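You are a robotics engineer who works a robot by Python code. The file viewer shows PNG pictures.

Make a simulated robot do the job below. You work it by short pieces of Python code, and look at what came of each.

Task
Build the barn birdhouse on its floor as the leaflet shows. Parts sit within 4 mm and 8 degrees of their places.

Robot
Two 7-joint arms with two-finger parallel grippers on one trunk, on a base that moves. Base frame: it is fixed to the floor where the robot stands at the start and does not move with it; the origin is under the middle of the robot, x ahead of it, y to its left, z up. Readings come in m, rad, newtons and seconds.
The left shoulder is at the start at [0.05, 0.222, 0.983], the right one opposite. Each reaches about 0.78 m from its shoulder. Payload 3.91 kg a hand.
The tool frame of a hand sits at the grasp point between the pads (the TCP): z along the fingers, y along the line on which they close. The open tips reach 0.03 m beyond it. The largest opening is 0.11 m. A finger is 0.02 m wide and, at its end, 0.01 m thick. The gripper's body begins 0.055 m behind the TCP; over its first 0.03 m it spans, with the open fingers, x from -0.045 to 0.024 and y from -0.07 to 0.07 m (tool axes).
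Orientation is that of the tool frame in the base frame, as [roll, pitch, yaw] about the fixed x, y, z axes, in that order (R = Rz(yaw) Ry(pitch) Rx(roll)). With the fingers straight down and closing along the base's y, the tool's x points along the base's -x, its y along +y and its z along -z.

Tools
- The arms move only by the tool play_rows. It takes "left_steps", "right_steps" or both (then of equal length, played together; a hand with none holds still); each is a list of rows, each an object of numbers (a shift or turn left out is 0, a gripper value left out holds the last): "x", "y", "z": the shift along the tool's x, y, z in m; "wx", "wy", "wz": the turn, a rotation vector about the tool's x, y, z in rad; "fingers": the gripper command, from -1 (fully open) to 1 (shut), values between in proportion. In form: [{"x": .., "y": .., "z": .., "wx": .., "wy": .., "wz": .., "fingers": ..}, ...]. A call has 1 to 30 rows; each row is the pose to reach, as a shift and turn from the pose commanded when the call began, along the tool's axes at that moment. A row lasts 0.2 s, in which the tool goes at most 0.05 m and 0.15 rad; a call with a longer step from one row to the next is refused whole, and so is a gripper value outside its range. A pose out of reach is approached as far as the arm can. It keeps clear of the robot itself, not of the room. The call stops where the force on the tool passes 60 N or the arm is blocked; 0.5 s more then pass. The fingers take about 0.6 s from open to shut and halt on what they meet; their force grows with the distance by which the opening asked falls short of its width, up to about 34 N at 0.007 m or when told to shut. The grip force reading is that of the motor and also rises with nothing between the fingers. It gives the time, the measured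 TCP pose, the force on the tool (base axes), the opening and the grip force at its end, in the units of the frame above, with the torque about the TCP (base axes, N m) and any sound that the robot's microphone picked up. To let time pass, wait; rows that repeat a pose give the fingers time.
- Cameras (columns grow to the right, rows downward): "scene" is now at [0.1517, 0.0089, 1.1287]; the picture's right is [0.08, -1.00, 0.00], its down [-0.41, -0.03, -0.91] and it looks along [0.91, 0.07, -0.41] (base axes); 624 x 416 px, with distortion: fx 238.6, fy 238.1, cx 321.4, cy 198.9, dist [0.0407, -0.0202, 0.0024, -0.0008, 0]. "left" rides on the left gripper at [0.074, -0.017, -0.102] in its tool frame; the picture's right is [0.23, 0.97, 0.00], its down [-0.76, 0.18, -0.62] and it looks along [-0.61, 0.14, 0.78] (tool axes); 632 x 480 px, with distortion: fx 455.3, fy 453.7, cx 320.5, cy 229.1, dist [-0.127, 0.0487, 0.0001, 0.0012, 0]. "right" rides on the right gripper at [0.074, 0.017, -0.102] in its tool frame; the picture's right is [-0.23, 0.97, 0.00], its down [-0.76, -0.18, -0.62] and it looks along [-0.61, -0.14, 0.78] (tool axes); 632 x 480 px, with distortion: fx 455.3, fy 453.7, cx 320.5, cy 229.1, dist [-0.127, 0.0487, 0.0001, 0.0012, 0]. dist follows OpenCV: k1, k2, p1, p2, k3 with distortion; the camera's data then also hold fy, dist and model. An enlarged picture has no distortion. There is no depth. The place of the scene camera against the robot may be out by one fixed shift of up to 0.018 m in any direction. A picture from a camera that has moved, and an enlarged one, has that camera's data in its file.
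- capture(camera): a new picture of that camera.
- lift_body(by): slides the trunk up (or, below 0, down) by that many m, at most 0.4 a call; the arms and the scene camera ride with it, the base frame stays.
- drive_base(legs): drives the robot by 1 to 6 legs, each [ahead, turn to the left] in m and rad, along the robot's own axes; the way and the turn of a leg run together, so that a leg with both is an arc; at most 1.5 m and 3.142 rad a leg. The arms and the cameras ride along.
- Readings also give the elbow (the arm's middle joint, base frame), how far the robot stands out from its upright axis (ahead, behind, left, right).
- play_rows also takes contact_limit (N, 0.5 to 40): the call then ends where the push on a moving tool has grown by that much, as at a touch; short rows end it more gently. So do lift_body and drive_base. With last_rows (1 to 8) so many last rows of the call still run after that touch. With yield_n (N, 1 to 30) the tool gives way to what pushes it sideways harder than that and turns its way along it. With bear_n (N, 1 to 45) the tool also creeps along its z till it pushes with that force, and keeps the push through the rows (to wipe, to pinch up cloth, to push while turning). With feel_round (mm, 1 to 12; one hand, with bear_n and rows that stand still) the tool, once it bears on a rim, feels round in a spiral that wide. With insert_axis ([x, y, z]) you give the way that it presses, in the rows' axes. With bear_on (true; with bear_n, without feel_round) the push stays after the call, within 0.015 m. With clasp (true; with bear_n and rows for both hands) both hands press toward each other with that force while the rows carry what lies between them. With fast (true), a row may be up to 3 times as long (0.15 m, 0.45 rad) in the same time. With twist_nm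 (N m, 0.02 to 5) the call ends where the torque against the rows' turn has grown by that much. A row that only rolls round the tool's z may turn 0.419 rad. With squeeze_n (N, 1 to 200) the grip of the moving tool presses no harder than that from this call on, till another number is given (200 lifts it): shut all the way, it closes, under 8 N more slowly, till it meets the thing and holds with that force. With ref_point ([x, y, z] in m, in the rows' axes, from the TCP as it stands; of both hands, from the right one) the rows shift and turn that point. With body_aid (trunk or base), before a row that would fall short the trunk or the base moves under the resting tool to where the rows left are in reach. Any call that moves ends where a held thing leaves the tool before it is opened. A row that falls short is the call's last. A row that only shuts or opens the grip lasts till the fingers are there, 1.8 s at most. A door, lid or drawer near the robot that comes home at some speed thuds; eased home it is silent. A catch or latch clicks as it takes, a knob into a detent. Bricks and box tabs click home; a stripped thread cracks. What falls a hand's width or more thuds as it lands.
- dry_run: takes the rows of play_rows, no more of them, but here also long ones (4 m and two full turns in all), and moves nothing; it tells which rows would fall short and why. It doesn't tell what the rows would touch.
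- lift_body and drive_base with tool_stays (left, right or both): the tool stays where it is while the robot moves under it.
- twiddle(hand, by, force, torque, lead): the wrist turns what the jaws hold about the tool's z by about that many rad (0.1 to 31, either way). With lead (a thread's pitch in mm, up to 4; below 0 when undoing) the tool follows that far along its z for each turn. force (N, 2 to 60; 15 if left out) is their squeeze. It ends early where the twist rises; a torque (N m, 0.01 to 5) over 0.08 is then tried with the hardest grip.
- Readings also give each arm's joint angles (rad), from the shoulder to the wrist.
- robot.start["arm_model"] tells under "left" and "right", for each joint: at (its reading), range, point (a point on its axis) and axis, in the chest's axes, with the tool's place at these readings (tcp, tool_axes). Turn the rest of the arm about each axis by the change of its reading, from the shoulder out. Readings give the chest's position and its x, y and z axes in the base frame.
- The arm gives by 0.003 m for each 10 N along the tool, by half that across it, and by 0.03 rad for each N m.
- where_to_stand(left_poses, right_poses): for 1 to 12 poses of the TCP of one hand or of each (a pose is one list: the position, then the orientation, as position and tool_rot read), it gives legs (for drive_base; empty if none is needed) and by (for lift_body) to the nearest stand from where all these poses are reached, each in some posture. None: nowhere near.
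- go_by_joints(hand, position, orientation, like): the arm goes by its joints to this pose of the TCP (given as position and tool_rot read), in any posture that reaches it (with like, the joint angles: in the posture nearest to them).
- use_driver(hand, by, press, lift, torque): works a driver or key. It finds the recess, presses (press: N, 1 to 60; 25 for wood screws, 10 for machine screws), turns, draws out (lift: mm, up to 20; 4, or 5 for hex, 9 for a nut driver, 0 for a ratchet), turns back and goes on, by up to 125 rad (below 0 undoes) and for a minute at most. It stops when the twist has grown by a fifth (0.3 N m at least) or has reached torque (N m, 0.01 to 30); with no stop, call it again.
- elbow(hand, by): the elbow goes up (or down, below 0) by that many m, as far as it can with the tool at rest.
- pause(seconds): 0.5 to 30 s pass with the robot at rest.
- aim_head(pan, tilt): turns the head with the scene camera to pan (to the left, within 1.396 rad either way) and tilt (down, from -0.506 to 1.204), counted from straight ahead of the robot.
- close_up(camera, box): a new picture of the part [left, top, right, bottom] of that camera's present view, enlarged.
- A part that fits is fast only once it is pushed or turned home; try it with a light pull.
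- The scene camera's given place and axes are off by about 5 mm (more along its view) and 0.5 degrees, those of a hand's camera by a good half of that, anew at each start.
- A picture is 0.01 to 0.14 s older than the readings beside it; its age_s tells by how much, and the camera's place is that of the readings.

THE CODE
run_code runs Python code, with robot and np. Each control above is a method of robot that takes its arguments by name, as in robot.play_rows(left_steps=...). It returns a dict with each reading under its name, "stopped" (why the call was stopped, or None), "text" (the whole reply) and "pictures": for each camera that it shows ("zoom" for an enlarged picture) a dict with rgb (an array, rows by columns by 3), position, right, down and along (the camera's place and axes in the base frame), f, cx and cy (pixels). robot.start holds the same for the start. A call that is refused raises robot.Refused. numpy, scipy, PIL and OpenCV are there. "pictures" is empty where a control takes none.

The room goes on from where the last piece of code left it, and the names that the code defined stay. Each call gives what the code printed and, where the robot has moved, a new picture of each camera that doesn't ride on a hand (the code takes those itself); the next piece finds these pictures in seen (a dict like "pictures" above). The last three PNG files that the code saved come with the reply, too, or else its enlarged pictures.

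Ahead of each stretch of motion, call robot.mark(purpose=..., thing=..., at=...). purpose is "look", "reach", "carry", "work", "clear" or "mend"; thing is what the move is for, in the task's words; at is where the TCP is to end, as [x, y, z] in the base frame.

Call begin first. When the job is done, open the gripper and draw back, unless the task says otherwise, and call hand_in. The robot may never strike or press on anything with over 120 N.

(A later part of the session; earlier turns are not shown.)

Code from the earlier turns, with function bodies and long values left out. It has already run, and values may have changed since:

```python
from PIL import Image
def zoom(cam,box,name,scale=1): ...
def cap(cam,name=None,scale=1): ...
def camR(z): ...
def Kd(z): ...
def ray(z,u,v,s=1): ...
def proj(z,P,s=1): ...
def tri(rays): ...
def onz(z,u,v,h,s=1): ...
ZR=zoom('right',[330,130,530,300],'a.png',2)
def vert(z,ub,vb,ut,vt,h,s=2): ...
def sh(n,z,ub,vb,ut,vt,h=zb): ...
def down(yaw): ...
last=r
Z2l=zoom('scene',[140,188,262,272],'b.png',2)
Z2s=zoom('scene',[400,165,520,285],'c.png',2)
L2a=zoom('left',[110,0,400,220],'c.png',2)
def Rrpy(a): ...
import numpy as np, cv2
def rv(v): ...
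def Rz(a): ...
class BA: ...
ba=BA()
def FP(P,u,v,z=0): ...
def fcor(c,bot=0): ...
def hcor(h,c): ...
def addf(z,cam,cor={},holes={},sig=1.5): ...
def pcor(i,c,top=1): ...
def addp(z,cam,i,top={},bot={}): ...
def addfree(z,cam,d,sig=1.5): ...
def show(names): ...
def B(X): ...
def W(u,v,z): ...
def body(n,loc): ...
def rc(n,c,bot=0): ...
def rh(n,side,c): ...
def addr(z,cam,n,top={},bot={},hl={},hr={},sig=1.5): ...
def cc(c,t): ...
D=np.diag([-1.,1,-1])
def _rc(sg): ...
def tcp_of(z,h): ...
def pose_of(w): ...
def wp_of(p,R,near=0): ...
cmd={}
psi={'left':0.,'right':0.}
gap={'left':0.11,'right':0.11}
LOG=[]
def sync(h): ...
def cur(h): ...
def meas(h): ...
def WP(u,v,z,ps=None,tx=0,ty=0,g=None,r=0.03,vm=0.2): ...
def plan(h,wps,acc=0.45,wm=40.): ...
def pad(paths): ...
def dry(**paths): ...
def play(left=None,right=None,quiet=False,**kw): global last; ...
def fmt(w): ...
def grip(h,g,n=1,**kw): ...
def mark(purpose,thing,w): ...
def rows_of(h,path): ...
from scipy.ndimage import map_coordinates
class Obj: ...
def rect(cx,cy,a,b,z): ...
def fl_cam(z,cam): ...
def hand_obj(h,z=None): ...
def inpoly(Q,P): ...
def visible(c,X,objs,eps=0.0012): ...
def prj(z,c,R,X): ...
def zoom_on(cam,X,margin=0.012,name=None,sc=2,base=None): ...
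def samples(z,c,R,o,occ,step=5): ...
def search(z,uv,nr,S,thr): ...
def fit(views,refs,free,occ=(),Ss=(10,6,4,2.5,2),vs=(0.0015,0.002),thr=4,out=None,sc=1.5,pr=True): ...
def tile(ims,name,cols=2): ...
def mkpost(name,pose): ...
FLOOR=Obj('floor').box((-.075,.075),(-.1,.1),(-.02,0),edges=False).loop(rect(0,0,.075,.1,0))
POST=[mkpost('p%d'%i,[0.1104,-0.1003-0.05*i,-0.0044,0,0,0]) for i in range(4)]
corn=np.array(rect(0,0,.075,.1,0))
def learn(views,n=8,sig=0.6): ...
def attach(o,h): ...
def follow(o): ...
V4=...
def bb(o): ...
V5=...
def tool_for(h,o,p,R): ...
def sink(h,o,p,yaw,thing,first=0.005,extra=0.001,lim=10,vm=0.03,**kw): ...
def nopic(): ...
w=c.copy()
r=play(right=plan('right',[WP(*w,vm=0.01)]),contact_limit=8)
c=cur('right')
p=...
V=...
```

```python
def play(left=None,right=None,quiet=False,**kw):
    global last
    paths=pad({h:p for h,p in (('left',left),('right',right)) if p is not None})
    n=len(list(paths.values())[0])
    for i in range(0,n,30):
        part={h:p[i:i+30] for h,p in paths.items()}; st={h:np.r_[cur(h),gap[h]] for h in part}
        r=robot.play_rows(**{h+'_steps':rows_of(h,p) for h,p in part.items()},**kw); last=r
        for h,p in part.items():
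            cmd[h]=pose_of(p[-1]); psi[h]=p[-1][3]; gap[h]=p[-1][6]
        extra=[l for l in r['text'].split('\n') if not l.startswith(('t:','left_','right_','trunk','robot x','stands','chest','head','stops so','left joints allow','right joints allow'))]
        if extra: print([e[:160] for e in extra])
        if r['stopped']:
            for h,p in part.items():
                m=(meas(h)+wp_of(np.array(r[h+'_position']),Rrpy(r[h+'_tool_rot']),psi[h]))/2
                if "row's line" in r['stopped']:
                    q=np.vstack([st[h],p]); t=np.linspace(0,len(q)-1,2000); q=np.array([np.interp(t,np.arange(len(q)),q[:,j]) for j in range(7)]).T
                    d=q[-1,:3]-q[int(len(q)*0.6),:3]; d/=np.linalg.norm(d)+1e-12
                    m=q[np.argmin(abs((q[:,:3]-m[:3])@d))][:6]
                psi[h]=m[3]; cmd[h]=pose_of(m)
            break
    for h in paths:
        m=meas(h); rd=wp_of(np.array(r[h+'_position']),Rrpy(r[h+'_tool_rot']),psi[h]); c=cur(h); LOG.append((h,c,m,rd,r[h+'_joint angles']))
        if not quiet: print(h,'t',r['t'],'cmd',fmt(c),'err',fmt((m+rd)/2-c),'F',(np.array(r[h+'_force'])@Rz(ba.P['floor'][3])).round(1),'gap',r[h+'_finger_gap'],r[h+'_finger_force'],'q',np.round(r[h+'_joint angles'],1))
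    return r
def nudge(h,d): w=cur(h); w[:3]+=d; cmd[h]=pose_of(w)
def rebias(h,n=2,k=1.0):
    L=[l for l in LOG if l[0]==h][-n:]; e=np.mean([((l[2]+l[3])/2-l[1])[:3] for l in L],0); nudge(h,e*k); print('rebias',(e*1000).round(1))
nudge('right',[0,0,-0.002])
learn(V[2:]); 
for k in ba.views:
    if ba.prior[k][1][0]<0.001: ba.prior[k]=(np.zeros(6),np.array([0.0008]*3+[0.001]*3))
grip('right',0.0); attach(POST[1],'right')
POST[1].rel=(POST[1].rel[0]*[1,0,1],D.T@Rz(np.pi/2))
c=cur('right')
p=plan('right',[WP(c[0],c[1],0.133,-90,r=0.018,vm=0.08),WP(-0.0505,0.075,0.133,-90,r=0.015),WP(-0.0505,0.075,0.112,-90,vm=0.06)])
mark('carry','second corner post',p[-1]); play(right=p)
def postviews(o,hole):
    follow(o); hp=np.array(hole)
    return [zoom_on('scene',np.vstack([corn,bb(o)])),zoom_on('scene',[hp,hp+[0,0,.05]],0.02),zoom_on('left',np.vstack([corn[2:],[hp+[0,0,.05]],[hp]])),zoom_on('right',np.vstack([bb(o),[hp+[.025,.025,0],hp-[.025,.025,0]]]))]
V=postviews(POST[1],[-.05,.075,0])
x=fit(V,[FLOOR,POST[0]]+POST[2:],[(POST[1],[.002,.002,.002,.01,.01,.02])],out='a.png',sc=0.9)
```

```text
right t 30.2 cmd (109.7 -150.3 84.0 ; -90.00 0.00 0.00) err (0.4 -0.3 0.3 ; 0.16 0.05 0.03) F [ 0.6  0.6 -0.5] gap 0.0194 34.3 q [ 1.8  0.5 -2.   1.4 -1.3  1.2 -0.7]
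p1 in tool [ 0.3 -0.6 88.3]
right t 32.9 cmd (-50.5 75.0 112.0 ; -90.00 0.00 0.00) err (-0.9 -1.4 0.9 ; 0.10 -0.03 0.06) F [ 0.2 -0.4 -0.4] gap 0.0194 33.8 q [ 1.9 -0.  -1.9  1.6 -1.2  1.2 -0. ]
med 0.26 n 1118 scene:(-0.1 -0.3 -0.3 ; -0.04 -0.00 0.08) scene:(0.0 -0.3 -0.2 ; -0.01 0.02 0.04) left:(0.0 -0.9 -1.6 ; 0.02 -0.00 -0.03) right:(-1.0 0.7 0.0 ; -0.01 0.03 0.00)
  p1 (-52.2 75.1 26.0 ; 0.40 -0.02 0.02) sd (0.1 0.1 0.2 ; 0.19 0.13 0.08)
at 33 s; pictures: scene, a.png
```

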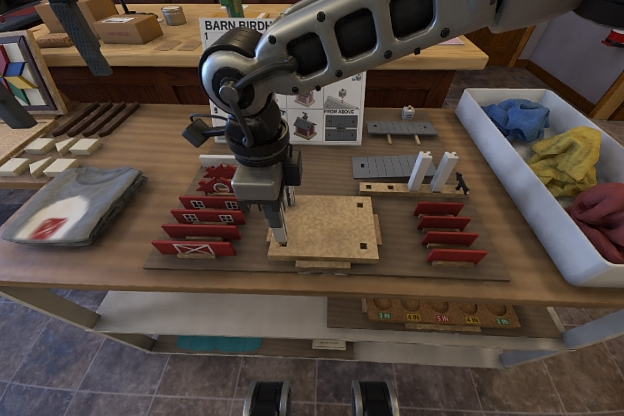

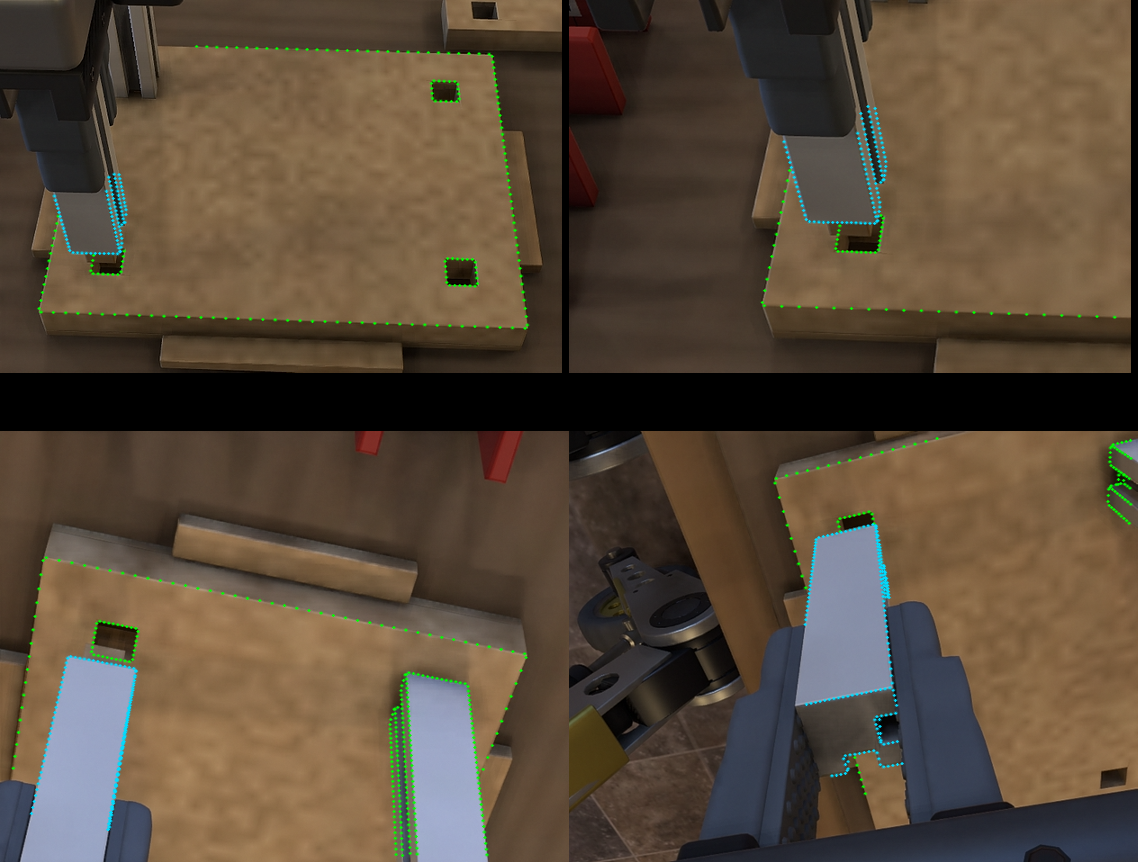

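```python
learn(V[3:]); attach(POST[1],'right')
r=sink('right',POST[1],[-0.0503,0.075,0],0,'second corner post',extra=0.004,lim=8)
follow(POST[1])
V=[zoom_on('scene',np.vstack([corn,bb(POST[1])])),zoom_on('left',np.vstack([corn[2:],[[-.05,.075,.07]]]))]
x=fit(V,[FLOOR,POST[0]]+POST[2:],[(POST[1],[.002,.002,.002,.01,.01,.02])]); nopic()
```

```text
p1 in tool [ 1.6 -1.2 87.3]
["stopped in row 6 (right hand): the force on the tool changed by as much as was asked; the commanded pose now lies on the row's line, as far along as the tool go"]
right t 35.0 cmd (-48.6 74.9 88.2 ; -90.40 0.02 -0.02) err (-1.5 -0.7 0.0 ; -0.03 -0.04 -0.02) F [0.8 0.  0.6] gap 0.0194 33.6 q [ 1.9 -0.  -2.   1.6 -1.3  1.2 -0. ]
stopped stopped in row 6 (right hand): the force on the tool changed by as much as was asked; the commanded pose now lies on the row's line, as far along as the tool got left to go 1.3
med 0.18 n 549 scene:(0.2 -0.5 -0.3 ; -0.09 0.01 0.12) left:(-0.2 -1.5 -1.5 ; 0.02 0.01 0.07)
  p1 (-50.1 75.4 0.6 ; -0.02 -0.02 0.02) sd (0.2 0.2 0.3 ; 0.56 0.36 0.19)
at 35 s; pictures: scene, a.png
```

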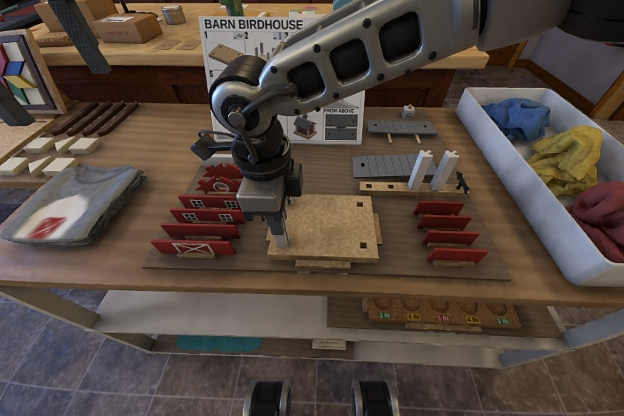

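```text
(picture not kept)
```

```python
def release(h,thing,g,zup):
    c=cur(h); mark('clear',thing,[c[0],c[1],zup]); grip(h,g,quiet=True); return c
def fetch_post(i,ps,thing):
    o=POST[i]; c=cur('right')
    p=plan('right',[WP(c[0],c[1],0.150,None,r=0.02,vm=0.12),WP(o.p[0],o.p[1],0.150,ps,r=0.02),WP(o.p[0],o.p[1],0.086,ps,vm=0.1)])
    mark('reach',thing,p[-1]); play(right=p)
def take_post(i,hole,ps,thing):
    o=POST[i]; grip('right',0.0); attach(o,'right')
    assert 0.017<last['right_finger_gap']<0.021
    o.rel=(o.rel[0]*[1,0,1],D.T@Rz(-np.radians(round(psi['right']/90)*90))); c=cur('right')
    p=plan('right',[WP(c[0],c[1],0.135,None,r=0.016,vm=0.08),WP(hole[0]+0.0008,hole[1],0.135,ps,r=0.015),WP(hole[0]+0.0008,hole[1],0.114,ps,vm=0.06)])
    mark('carry',thing,p[-1]); play(right=p)
release('right','second corner post',0.032,0.15)
POST[1].p=np.array([-0.05,0.075,0]); POST[1].R=np.eye(3)
fetch_post(2,-90,'third corner post')
take_post(2,[-.05,-.075],0,'third corner post')
V=postviews(POST[2],[-.05,-.075,0])
x=fit(V,[FLOOR,POST[0],POST[3]],[(POST[2],[.002,.002,.002,.01,.01,.02]),(POST[1],[.001,.001,.001,.01,.01,.03])],out='a.png',sc=0.9)
```

```text
right t 38.9 cmd (110.2 -200.3 86.0 ; -90.00 0.00 0.00) err (0.6 -0.0 -0.8 ; 0.13 -0.01 0.10) F [ 0.1  0.4 -0.7] gap 0.0323 0.1 q [ 1.8  0.6 -2.1  1.4 -1.3  1.3 -0.8]
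right t 39.5 cmd (110.2 -200.3 86.0 ; -90.00 0.00 0.00) err (0.5 0.1 -0.9 ; 0.14 -0.02 0.09) F [ 0.3 -0.5  0.3] gap 0.0192 34.1 q [ 1.8  0.6 -2.1  1.4 -1.3  1.3 -0.8]
p2 in tool [ 0.4 -0.9 89.4]
right t 43.2 cmd (-49.2 -75.0 114.0 ; 0.00 0.00 0.00) err (-0.3 0.6 -1.8 ; -0.05 -0.02 0.16) F [-0.4 -0.7  0.4] gap 0.0192 34.4 q [ 1.9  0.5 -1.9  2.  -1.4  1.3 -1.7]
med 0.24 n 1406 scene:(0.6 -0.8 -0.2 ; -0.03 0.05 0.09) scene:(0.1 -0.4 -0.1 ; -0.03 -0.00 0.01) left:(-0.5 -1.3 -1.4 ; -0.00 -0.05 0.06) right:(-0.7 -0.6 0.5 ; -0.02 0.04 0.06)
  p2 (-50.4 -75.7 23.1 ; 90.07 0.18 0.28) sd (0.2 0.1 0.4 ; 0.23 0.11 0.16)
  p1 (-50.2 75.2 0.0 ; -0.52 0.04 0.06) sd (0.2 0.1 0.2 ; 0.30 0.10 0.10)
at 43 s; pictures: scene, a.png
```

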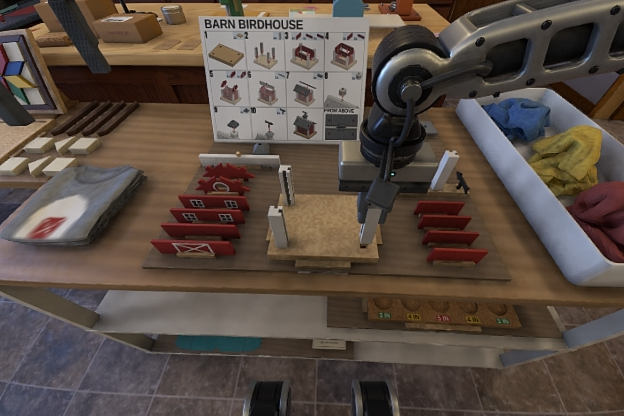

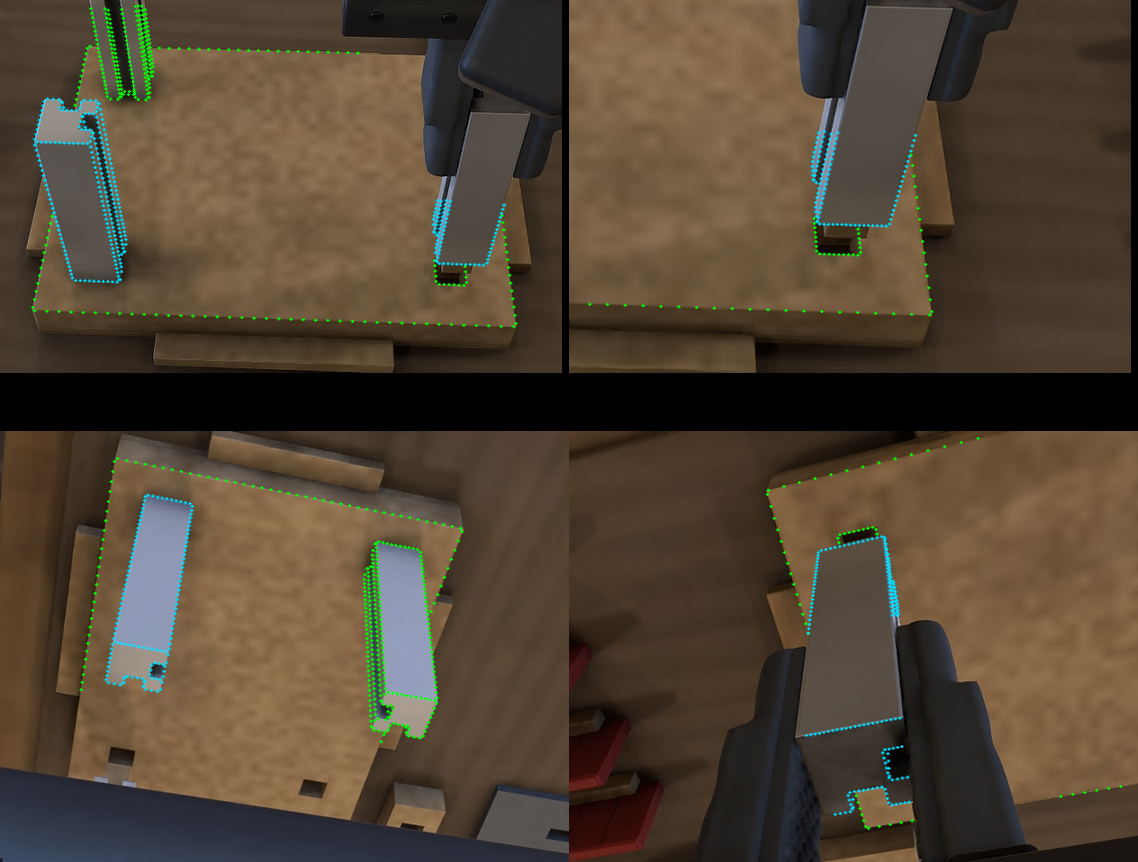

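```python
learn(V[3:]); attach(POST[2],'right')
r=sink('right',POST[2],[-0.05,-0.075,0],90,'third corner post',extra=0.004,lim=8)
follow(POST[2]); print(fmt(POST[2].wp()))
assert abs(POST[2].p[2])<0.003
release('right','third corner post',0.032,0.15)
POST[2].p=np.array([-0.05,-0.075,0]); POST[2].R=Rz(np.pi/2)
nudge('right',[0,0,-0.0008])
fetch_post(3,0,'fourth corner post')
take_post(3,[.05,-.075],-180,'fourth corner post')
V=postviews(POST[3],[.05,-.075,0])
x=fit(V,[FLOOR,POST[0],POST[1]],[(POST[3],[.002,.002,.002,.01,.01,.02]),(POST[2],[.001,.001,.001,.01,.01,.03])],out='a.png',sc=0.9)
```

```text
p2 in tool [ 0.7 -0.6 88.4]
["stopped in row 5 (right hand): the force on the tool changed by as much as was asked; the commanded pose now lies on the row's line, as far along as the tool go"]
right t 45.1 cmd (-49.3 -74.1 89.1 ; -0.07 -0.18 -0.28) err (-0.5 -0.3 -0.0 ; -0.01 0.20 -0.07) F [ 0.4 -0.5  0.9] gap 0.0192 34.1 q [ 1.8  0.5 -2.   2.  -1.5  1.2 -1.7]
stopped stopped in row 5 (right hand): the force on the tool changed by as much as was asked; the commanded pose now lies on the row's line, as far along as the tool got left to go -1.6
(-49.6 -74.5 0.9 ; 89.95 0.27 -0.34)
right t 48.8 cmd (110.3 -250.2 86.0 ; 0.00 0.00 0.00) err (0.2 -0.8 0.2 ; -0.08 -0.03 0.14) F [ 0.1 -0.1 -0.2] gap 0.0324 0.1 q [ 1.7  0.7 -2.   1.4 -1.4  1.3 -2.5]
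right t 49.3 cmd (110.3 -250.2 86.0 ; 0.00 0.00 0.00) err (0.1 -0.5 0.2 ; -0.07 -0.00 0.14) F [-0.3  0.2 -1. ] gap 0.0194 33.5 q [ 1.7  0.7 -2.   1.4 -1.4  1.3 -2.5]
p3 in tool [-0.3  0.6 89.9]
right t 55.4 cmd (50.8 -75.0 114.0 ; -180.00 0.00 0.00) err (-0.7 -0.8 1.0 ; -0.05 -0.16 0.14) F [0.3 0.1 0.2] gap 0.0194 34.3 q [ 2.   0.3 -2.1  1.6 -1.2  1.2  1.1]
med 0.28 n 1999 scene:(0.3 -0.8 -0.4 ; -0.02 0.01 0.08) scene:(-0.3 -0.6 0.5 ; 0.01 0.01 0.04) left:(-0.4 -1.2 -1.6 ; -0.03 -0.04 0.05) right:(0.3 -0.5 -0.2 ; -0.02 0.01 0.19)
  p3 (50.0 -76.8 24.6 ; -179.79 -0.35 0.08) sd (0.1 0.1 0.2 ; 0.23 0.09 0.14)
  p2 (-50.2 -75.1 -0.0 ; 90.11 -0.04 -0.03) sd (0.5 0.2 0.7 ; 0.27 0.12 0.22)
at 55 s; pictures: scene, a.png
```

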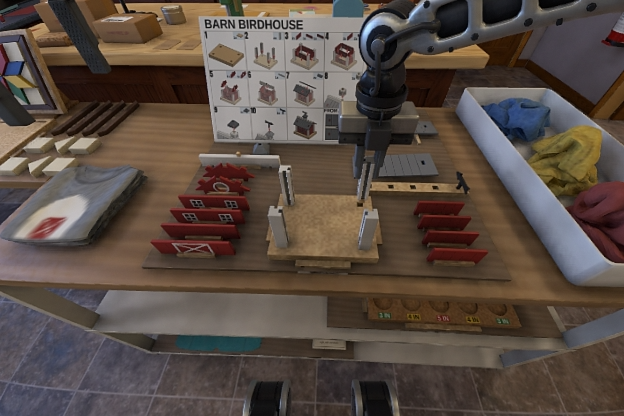

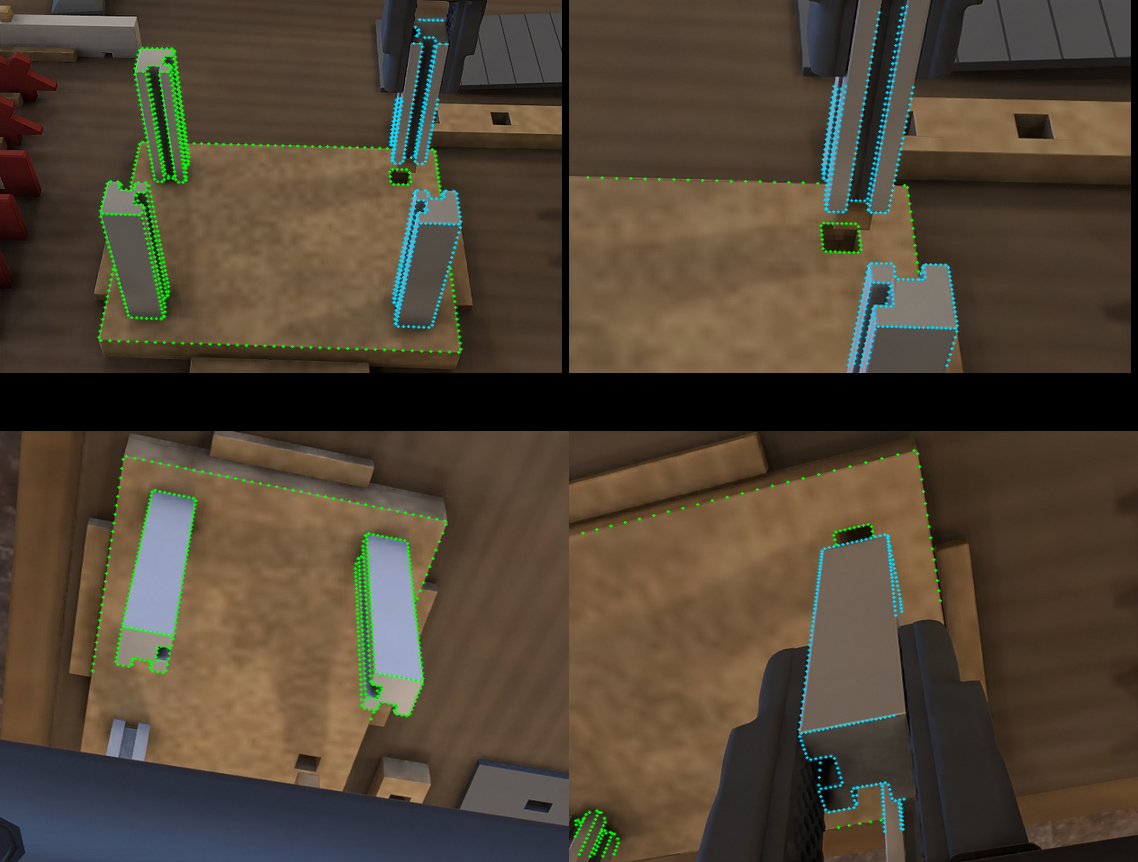

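```python
learn(V[3:]); attach(POST[3],'right')
r=sink('right',POST[3],[0.05,-0.0752,0],-180,'fourth corner post',extra=0.004,lim=8)
follow(POST[3]); print(fmt(POST[3].wp()))
ba.solve(); show(['cam_left','cam_right','cam_scene','floor'])
def onplane(z,cam,uv,ax,val,s=2):
    y=ba.fix(z,cam); o,d=ray(y,uv[0],uv[1],s); o=B(o); d=d@Rz(ba.P['floor'][3]); return o+d*(val-o[ax])/d[ax]
for n,uv in dict(bl=(247,643),br=(953,665),tl=(139,536),tr=(893,558)).items(): print('door',n,onplane(Z2l,'scene',uv,0,-0.067))
for n,uv in dict(bl=(402,669),br=(737,679),tl=(450,596),tr=(812,605)).items(): print('short',n,onplane(Z2s,'scene',uv,0,-0.067))
Zs=zoom('scene',[418,238,492,270],'a.png',2)
Zd=zoom('scene',[146,232,240,264],'b.png',2)
```

```text
p3 in tool [ 0.3  0.9 89.6]
right t 56.9 cmd (50.6 -74.0 85.4 ; -180.21 0.35 -0.08) err (-1.3 -0.1 4.9 ; 0.19 -0.02 0.12) F [-1.8 -1.6  5.7] gap 0.0194 33.9 q [ 1.9  0.3 -2.2  1.6 -1.2  1.1  1.1]
stopped None left to go 0.7
(49.4 -74.8 0.5 ; -179.68 0.16 0.00)
rms 0.4 n 305 cost 62.8
cam_left [-0.0001  0.0001 -0.0009 -0.0008 -0.0053  0.0021] +- [0.001  0.0015 0.0017 0.0016 0.0018 0.0015]
cam_right [-0.0018  0.0006 -0.0013 -0.0022  0.001  -0.0032] +- [0.0003 0.0013 0.0017 0.0005 0.0011 0.0013]
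cam_scene [ 0.0048  0.0115  0.0204  0.0049 -0.0036  0.0041] +- [0.0008 0.0016 0.0016 0.0013 0.0015 0.0014]
floor [ 0.7585  0.1626  0.7677 -0.2934] +- [0.0002 0.0002 0.0021 0.0016]
door bl [-0.067   0.3059 -0.0202]
door br [-0.067   0.1665 -0.0199]
door tl [-0.067   0.3061  0.0192]
door tr [-0.067   0.1665  0.0197]
short bl [-0.067  -0.1924 -0.0205]
short br [-0.067  -0.2807 -0.02  ]
short tl [-0.067  -0.1918  0.0187]
short tr [-0.067  -0.2805  0.0197]
at 57 s; pictures: scene, a.png, b.png
```

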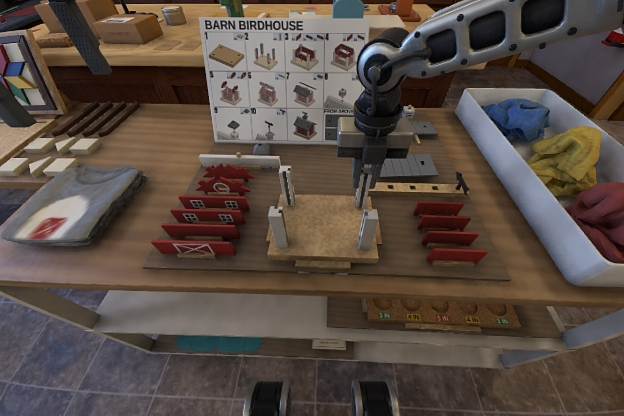

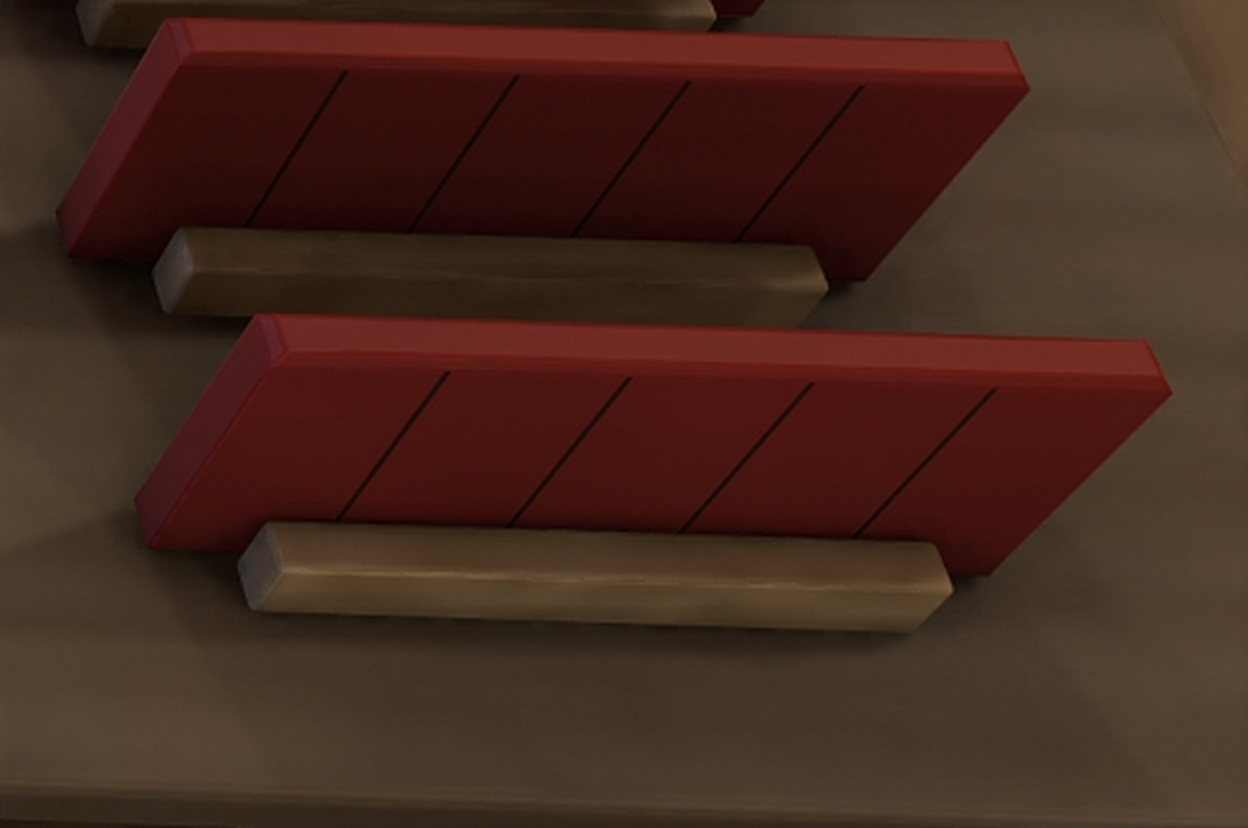

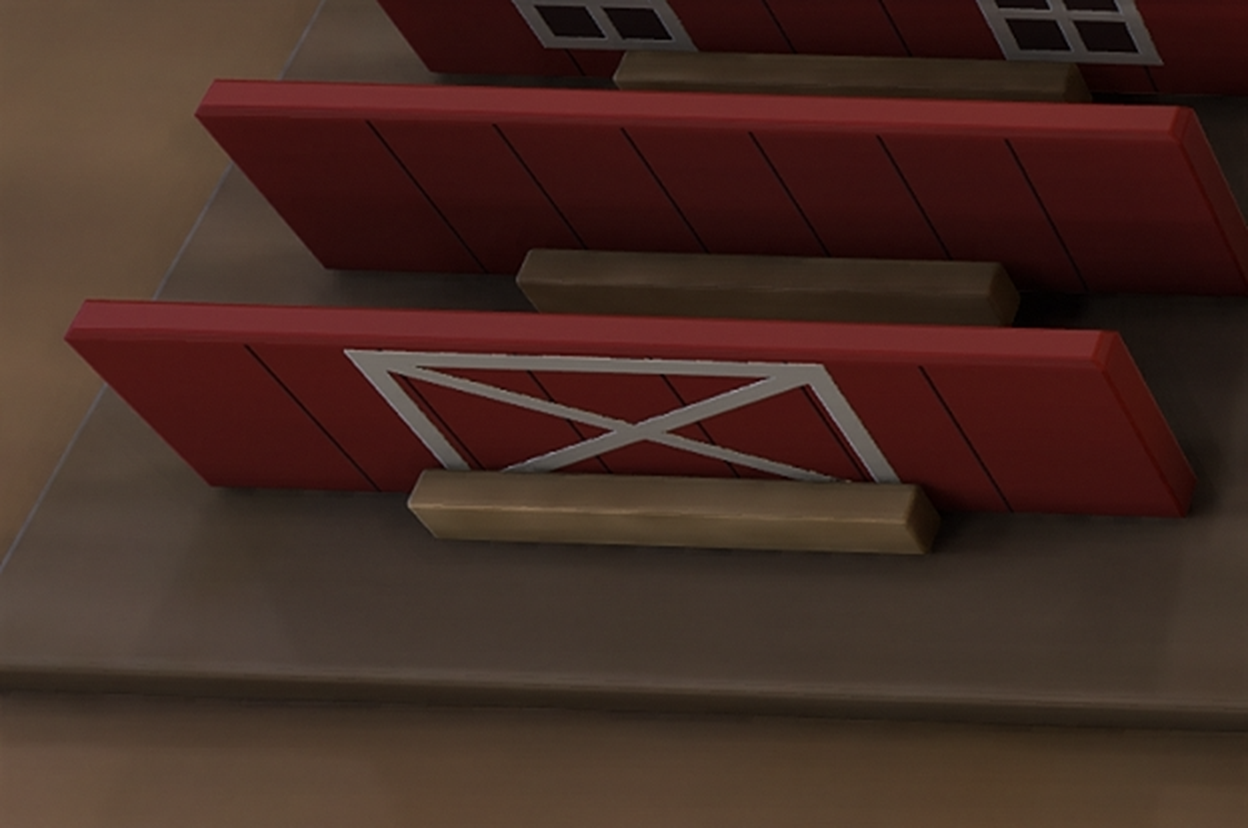

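```python
from scipy.spatial import ConvexHull
def convex(name,pts,pose,sil=True):
    pts=np.array(pts,float); H=ConvexHull(pts); eq=np.unique(np.round(H.equations,7),axis=0); o=Obj(name,pose); ed={}
    E2=[]
    for e in eq:
        if not any(np.allclose(e,f,atol=1e-5) for f in E2): E2.append(e)
    for e in E2:
        ii=np.where(abs(pts@e[:3]+e[3])<2e-6)[0]; c=pts[ii].mean(0); a=pts[ii[0]]-c; b=np.cross(e[:3],a)
        ii=ii[np.argsort(np.arctan2((pts[ii]-c)@b,(pts[ii]-c)@a))]; o.F.append(pts[ii])
        for i,j in zip(ii,np.roll(ii,-1)): ed.setdefault((min(i,j),max(i,j)),[]).append(e[:3])
    o.N=[]
    for (i,j),n in ed.items():
        if len(n)==2: o.E.append((pts[i],pts[j])); o.N.append(n)
    if not sil: del o.N
    return o
def mkwall(name,pose,L,H=0.042,t=0.006,c=0.0012):
    P=[]
    for sx in (1,-1):
        for sy in (1,-1):
            for z,sz in ((0,1),(H,-1)):
                P+=[(sx*t/2,sy*(L/2-c),z+sz*c),(sx*(t/2-c),sy*L/2,z+sz*c),(sx*(t/2-c),sy*(L/2-c),z)]
    o=convex(name,P,pose); o.L=L; return o
_samples=samples
def samples(z,c,R,o,occ,step=5):
    if hasattr(o,'N'):
        cl=(c-o.p)@o.R; q=Obj(o.name); q.p,q.R=o.p,o.R
        q.E=[e for e,n in zip(o.E,o.N) if ((cl-e[0])@n[0]>0)!=((cl-e[0])@n[1]>0)]; o=q
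    return _samples(z,c,R,o,occ,step)
visible.__defaults__=(0.0004,)
POST[3].p=np.array([0.05,-0.075,0]); POST[3].R=Rz(np.pi)
CLE=Obj('cleats')
for k in range(4):
    for v0,hl in ((0.236,0.036),(-0.236,0.036)): CLE.box((-.064+.036*k-.012,-.064+.036*k+.012),(v0-hl,v0+hl),(-.02,-.010),edges=False)
Vs=[zoom_on('scene',[[-.07,-.19,-.02],[.05,-.19,.02],[-.07,-.28,.02],[.05,-.28,.02]],0.008),zoom_on('scene',[[-.07,.16,-.02],[.05,.16,.02],[-.07,.31,.02],[.05,.31,.02]],0.008),zoom_on('left',[[-.07,.16,-.02],[.05,.16,.02],[-.07,.28,.02],[.05,.28,.02]],0.008),zoom_on('scene',corn)]
for z in Vs[2:3]: pass
ZR['cam']='right'; L2a['cam']='left'
for Ls,Hh,t in ((0.089,0.042,0.006),(0.089,0.041,0.006),(0.089,0.040,0.006),(0.088,0.041,0.006),(0.090,0.041,0.006)):
    SW=[mkwall('s%d'%k,[-.064+.036*k,-.2362,-.02,0,0,0],Ls,Hh,t) for k in range(4)]
    LW=[mkwall('l%d'%k,[-.064+.036*k,.2362,-.02,0,0,0],Ls+0.05,Hh,t) for k in range(4)]
    x=fit(Vs[:3]+[L2a],[FLOOR],[(o,[.001,.002,.0002,.003,.01,.01]) for o in SW+LW],occ=[CLE]+POST,vs=(0.0005,0.001),Ss=(6,4,2.5,2),pr=False)
    rr=np.concatenate([((prj(z,*z['c'],o.w(X))-uv)*nr).sum(1) for z in Vs[:3]+[L2a] for o,X,uv,nr in z['M']])
    print(Ls,Hh,t,np.mean(np.minimum(abs(rr),1.5)).round(3),fmt(SW[0].wp()),fmt(LW[0].wp()))
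nopic()
```

```text
0.089 0.042 0.006 0.408 (-64.7 -235.8 -20.0 ; -0.48 -0.03 -0.05) (-64.6 235.1 -20.0 ; -0.03 0.03 -0.11)
0.089 0.041 0.006 0.435 (-64.7 -236.7 -20.0 ; -0.27 0.01 0.16) (-64.6 235.1 -20.0 ; 0.10 0.06 0.23)
0.089 0.04 0.006 0.458 (-64.4 -235.5 -20.0 ; -0.29 0.00 -0.10) (-64.7 235.2 -20.0 ; 0.21 0.04 0.46)
0.088 0.041 0.006 0.329 (-64.5 -234.4 -20.0 ; -0.24 -0.00 0.02) (-64.5 236.2 -20.1 ; -0.00 0.04 0.24)
0.09 0.041 0.006 0.376 (-64.7 -235.2 -20.0 ; -0.50 -0.06 0.07) (-64.6 235.1 -20.0 ; 0.07 0.05 0.26)
at 57 s; pictures: a.png
```

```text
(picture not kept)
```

```python
for Ls,Hh,t in ((0.087,0.042,0.006),(0.0875,0.042,0.006),(0.088,0.043,0.006),(0.088,0.042,0.0055),(0.088,0.042,0.0065),(0.088,0.042,0.006)):
    SW=[mkwall('s%d'%k,[-.0645+.036*k,-.2352,-.02,0,0,0],Ls,Hh,t) for k in range(4)]
    LW=[mkwall('l%d'%k,[-.0645+.036*k,.2355,-.02,0,0,0],Ls+0.05,Hh,t) for k in range(4)]
    Zs['cam']=Zd['cam']='scene'
    VV=[Zs,Zd,Vs[2],L2a]
    x=fit(VV,[FLOOR],[(o,[.001,.002,.0002,.003,.01,.01]) for o in SW+LW],occ=[CLE]+POST,vs=(0.0005,0.001),Ss=(10,6,4,2.5,2),pr=False,out='a.png',sc=1.25)
    rr=np.concatenate([((prj(z,*z['c'],o.w(X))-uv)*nr).sum(1) for z in VV for o,X,uv,nr in z['M']])
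    print(Ls,Hh,t,len(rr),np.mean(np.minimum(abs(rr),1.5)).round(3),fmt(SW[0].wp()),fmt(LW[0].wp()))
```

```text
0.087 0.042 0.006 885 0.332 (-64.7 -234.0 -20.0 ; 0.07 -0.04 -0.11) (-64.6 235.0 -20.0 ; -0.09 -0.02 -0.12)
0.0875 0.042 0.006 875 0.318 (-64.7 -234.2 -20.0 ; 0.06 -0.05 -0.13) (-64.7 234.5 -20.0 ; -0.04 0.02 -0.10)
0.088 0.043 0.006 891 0.409 (-65.5 -234.0 -20.0 ; -1.69 -0.03 0.08) (-64.7 234.8 -20.1 ; -0.05 0.03 -0.34)
0.088 0.042 0.0055 862 0.387 (-64.7 -234.2 -20.0 ; 0.15 -0.02 0.27) (-64.8 234.7 -19.9 ; -0.00 -0.00 0.24)
0.088 0.042 0.0065 907 0.444 (-65.2 -234.4 -20.0 ; -1.46 -0.06 0.08) (-64.6 234.8 -20.1 ; -0.00 0.05 -0.65)
0.088 0.042 0.006 875 0.338 (-65.1 -234.5 -20.0 ; -1.86 -0.03 0.07) (-64.7 234.7 -20.0 ; -0.03 0.02 -0.12)
at 57 s; pictures: a.png
```

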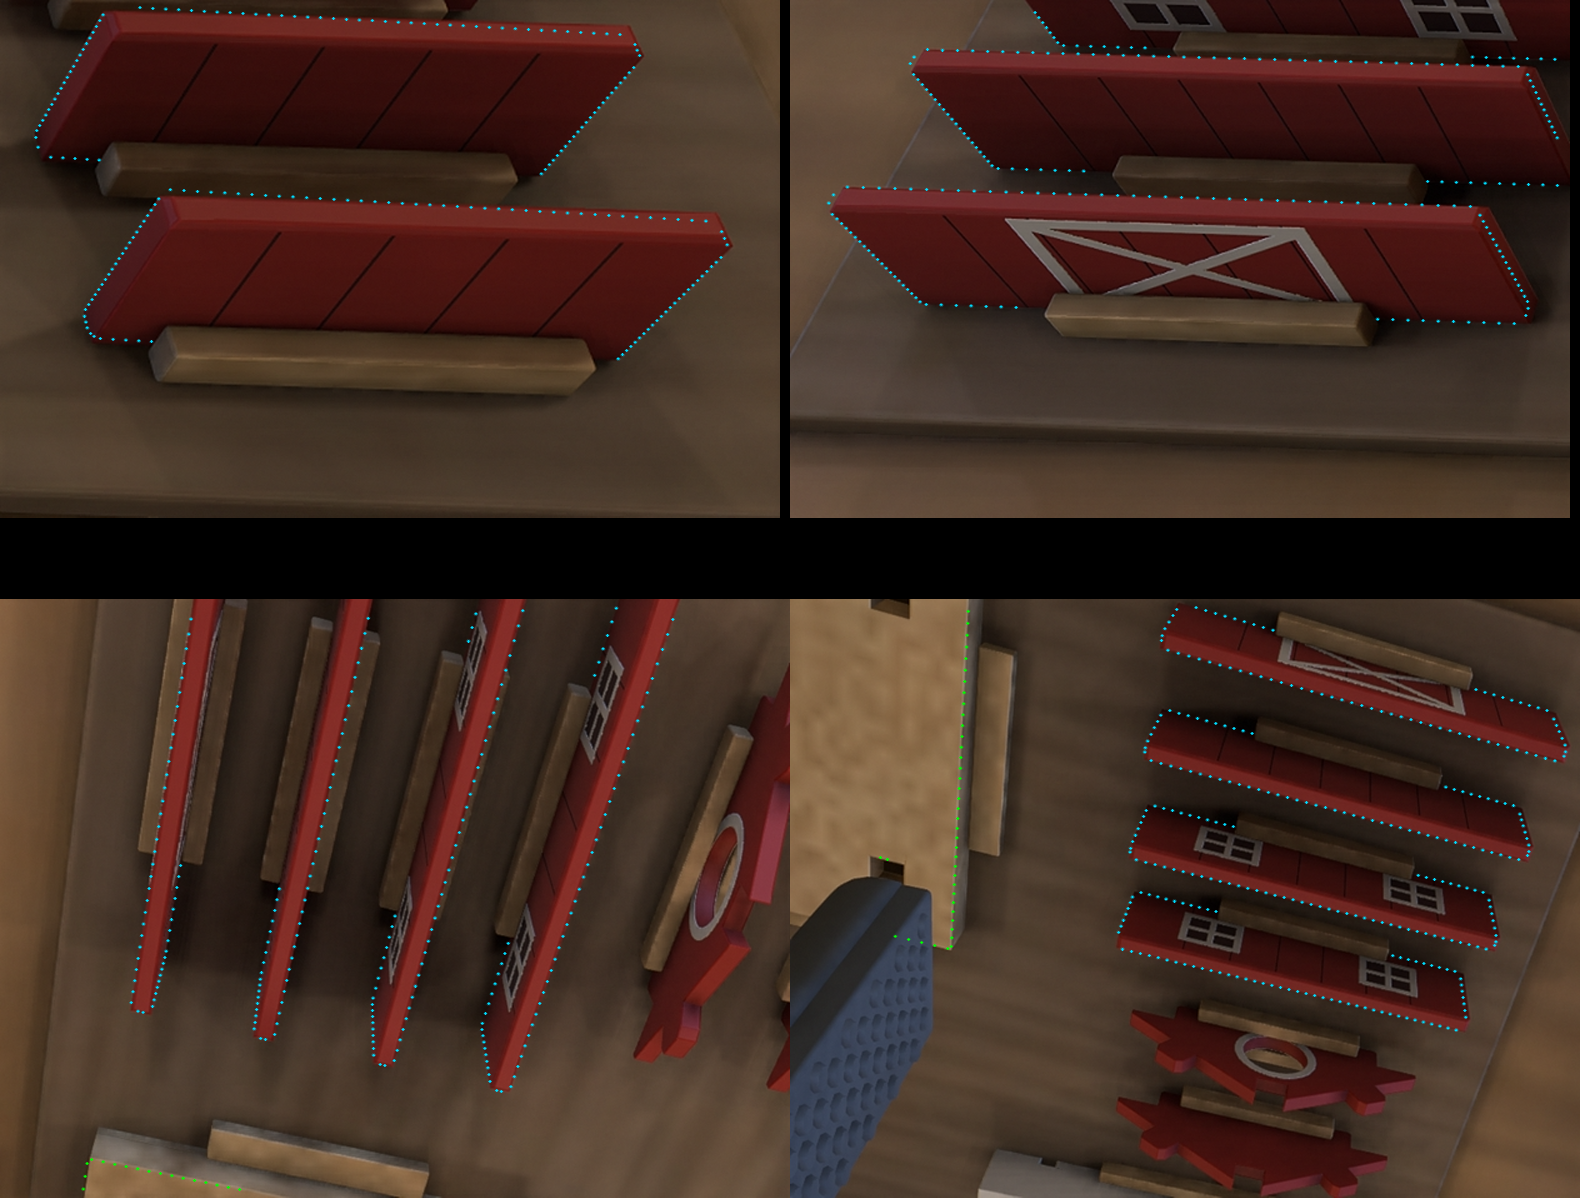

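```python
def chan(z,kind):
    if kind not in z:
        a=z['rgb'].astype(np.float32)
        if kind=='sm': z[kind]=cv2.GaussianBlur(np.sqrt(a)*16,(0,0),0.7)
        if kind=='red':
            a=cv2.GaussianBlur(a,(0,0),0.7); z[kind]=(np.clip((a[...,0]-a[...,1])/(a[...,0]+a[...,1]+12),0.2,0.6)*300)[...,None]
    return z[kind]
def search(z,uv,nr,S,thr,kind='sm'):
    im=chan(z,kind)
    s=np.arange(-S-1,S+1.01,0.5); tg=np.stack([-nr[:,1],nr[:,0]],1); pr=0
    for t in (-2,0,2):
        P=uv[:,None]+nr[:,None]*s[None,:,None]+tg[:,None]*t
        pr=pr+np.stack([map_coordinates(im[...,k],[P[...,1],P[...,0]],order=1,mode='nearest') for k in range(im.shape[2])],-1)/3
    g=np.linalg.norm(pr[:,2:]-pr[:,:-2],axis=2); s=s[1:-1]
    if kind=='red': thr=8
    pk=(g[:,1:-1]>=g[:,2:])&(g[:,1:-1]>g[:,:-2]); sc=pk*np.sqrt(g[:,1:-1])*np.exp(-0.5*(s[1:-1]/(0.7*S))**2)*(g[:,1:-1]>thr)
    i=sc.argmax(1)+1; r=np.arange(len(uv)); a,b,c=g[r,i-1],g[r,i],g[r,i+1]
    return s[i]+0.25*(a-c)/(a-2*b+c-1e-9),sc.max(1)>0
def ow(o,X):
    if getattr(o,'g',None) is not None: X=X+np.sign(np.round(X-o.cen,5))*o.g
    return o.w(X)
def fit(views,refs,free,occ=(),Ss=(10,6,4,2.5,2),vs=(0.0012,0.0015),thr=4,out=None,sc=1.5,pr=True,grow=(),hands=True):
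    hands={h:hand_obj(h) for h in ('left','right')} if hands else {}
    objs=list(refs)+[o for o,_ in free]; c0=[fl_cam(z,z['cam']) for z in views]; o0=[(o.p.copy(),o.R.copy()) for o,_ in free]
    sig=np.concatenate([[vs[0]]*3+[vs[1]]*3 for z in views]+[np.array(s,float) for _,s in free]+[[.001]*3 for g in grow]); x=np.zeros(len(sig)); nv=len(views); ng=6*(nv+len(free))
    def setx(x):
        for i,(o,_) in enumerate(free): d=x[6*(nv+i):6*(nv+i)+6]; o.p=o0[i][0]+d[:3]; o.R=rv(d[3:])@o0[i][1]
        for i,g in enumerate(grow):
            for o in g: o.g=x[ng+3*i:ng+3*i+3]
        return [(c+x[6*i:6*i+3],rv(x[6*i+3:6*i+6])@R) for i,(c,R) in enumerate(c0)]
    for it,S in enumerate(Ss):
        cs=setx(x); M=[]
        if it in (0,2): SM={}
        for i,z in enumerate(views):
            oc=objs+list(occ)+list(hands.values())+[o.camblock for h,o in hands.items() if h!=z['cam']]
            for o in objs:
                if (i,o.name) not in SM: SM[i,o.name]=samples(z,*cs[i],o,oc)
                X,T=SM[i,o.name]
                if not len(X): continue
                uv=prj(z,*cs[i],ow(o,X)); tg=prj(z,*cs[i],ow(o,X)+T@o.R.T*1e-4)-uv; tg/=np.linalg.norm(tg,axis=1)[:,None]; nr=np.stack([tg[:,1],-tg[:,0]],1)
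                d,ok=search(z,uv,nr,S,thr,getattr(o,'kind','sm'))
                if ok.any(): M.append((i,o,X[ok],(uv+nr*d[:,None])[ok],nr[ok]))
        def rs(x):
            cs=setx(x); return np.concatenate([((prj(views[i],*cs[i],ow(o,X))-uv)*nr).sum(1) for i,o,X,uv,nr in M])
        for k in range(4):
            r0=rs(x); I=np.eye(len(x)); J=np.stack([(rs(x+I[j]*1e-6)-r0)/1e-6 for j in range(len(x))],1)
            w=1/(1+(r0/max(0.6,S/3))**2)/1.5**2
            Hs=(J*w[:,None]).T@J+np.diag(1/sig**2); x=x-np.linalg.solve(Hs,(J*w[:,None]).T@r0+x/sig**2)
    r0=rs(x); cs=setx(x); sd=np.sqrt(np.diag(np.linalg.inv(Hs)))
    for i,z in enumerate(views): z['c']=cs[i]; z['M']=[(o,X,uv,nr) for j,o,X,uv,nr in M if j==i]
    if pr:
        print('med',np.median(abs(r0)).round(2),'n',len(r0),' '.join('%s:%s'%(z['cam'],(x[6*i:6*i+3]*1000).round(1)) for i,z in enumerate(views)))
        for i,(o,_) in enumerate(free): s_=sd[6*(nv+i):6*(nv+i)+6]; print(' ',o.name,fmt(o.wp()),'sd',fmt(np.r_[s_[:3],np.degrees(s_[[5,3,4]])]),'n',sum(len(m[2]) for m in M if m[1] is o))
        if grow: print('grow',(x[ng:]*1000).round(2))
    if out:
        ims=[]
        for i,z in enumerate(views):
            im=cv2.resize(z['rgb'],None,fx=sc,fy=sc,interpolation=cv2.INTER_CUBIC).copy()
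            for o in objs:
                X=SM[i,o.name][0]
                if len(X):
                    for p in (prj(z,*cs[i],ow(o,X))+0.5)*sc-0.5: cv2.circle(im,(int(p[0]*8),int(p[1]*8)),6,(0,255,0) if o in refs else (0,220,255),-1,cv2.LINE_AA,3)
            ims.append(im)
        tile(ims,out)
    for g in grow:
        for o in g: o.g=None
    return x
_mk=mkwall
def mkwall(name,pose,L,H=0.042,t=0.006,c=0.0012):
    o=_mk(name,pose,L,H,t,c); o.kind='red'; o.cen=np.array([0,0,H/2]); return o
SW=[mkwall('s%d'%k,[-.0645+.036*k,-.2352,-.02,0,0,0],0.088) for k in range(4)]
LW=[mkwall('l%d'%k,[-.0645+.036*k,.2352,-.02,0,0,0],0.138) for k in range(4)]
VV=[Zs,Zd,Vs[2],L2a,Vs[0],Vs[1]]
x=fit(VV,[],[(o,[.001,.002,.0002,.003,.01,.01]) for o in SW+LW],occ=[CLE,FLOOR]+POST,vs=(0.0005,0.001),out='a.png',sc=0.9,grow=[SW+LW],hands=False)
```

```text
med 0.2 n 1570 scene:[ 0.2 -0.1 -0.2] scene:[ 0.1 -0.1 -0.1] left:[-0.3  0.4  0. ] left:[ 0.1 -0.1  0.3] scene:[ 0.1  0.1 -0. ] scene:[ 0.1 -0.2 -0.1]
  s0 (-64.9 -235.3 -20.0 ; -0.33 -0.07 0.02) sd (0.4 0.5 0.2 ; 0.09 0.14 0.20) n 174
  s1 (-28.8 -235.5 -20.0 ; -0.29 -0.00 0.06) sd (0.4 0.5 0.2 ; 0.11 0.14 0.24) n 171
  s2 (7.3 -235.5 -20.0 ; -0.21 0.05 0.13) sd (0.5 0.5 0.2 ; 0.17 0.16 0.38) n 77
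  s3 (43.3 -235.5 -20.0 ; -0.00 -0.01 0.10) sd (0.5 0.5 0.2 ; 0.18 0.15 0.39) n 77
  l0 (-64.5 235.0 -20.1 ; 0.11 0.02 -0.09) sd (0.3 0.4 0.2 ; 0.06 0.12 0.15) n 309
  l1 (-28.5 235.0 -19.9 ; 0.08 -0.03 -0.05) sd (0.3 0.4 0.1 ; 0.07 0.12 0.17) n 305
  l2 (7.5 235.0 -20.0 ; 0.07 -0.01 -0.11) sd (0.3 0.4 0.2 ; 0.08 0.13 0.19) n 243
  l3 (43.6 235.0 -20.0 ; 0.05 -0.03 -0.19) sd (0.3 0.4 0.2 ; 0.09 0.14 0.23) n 214
grow [0.1  1.07 0.05]
at 57 s; pictures: a.png
```

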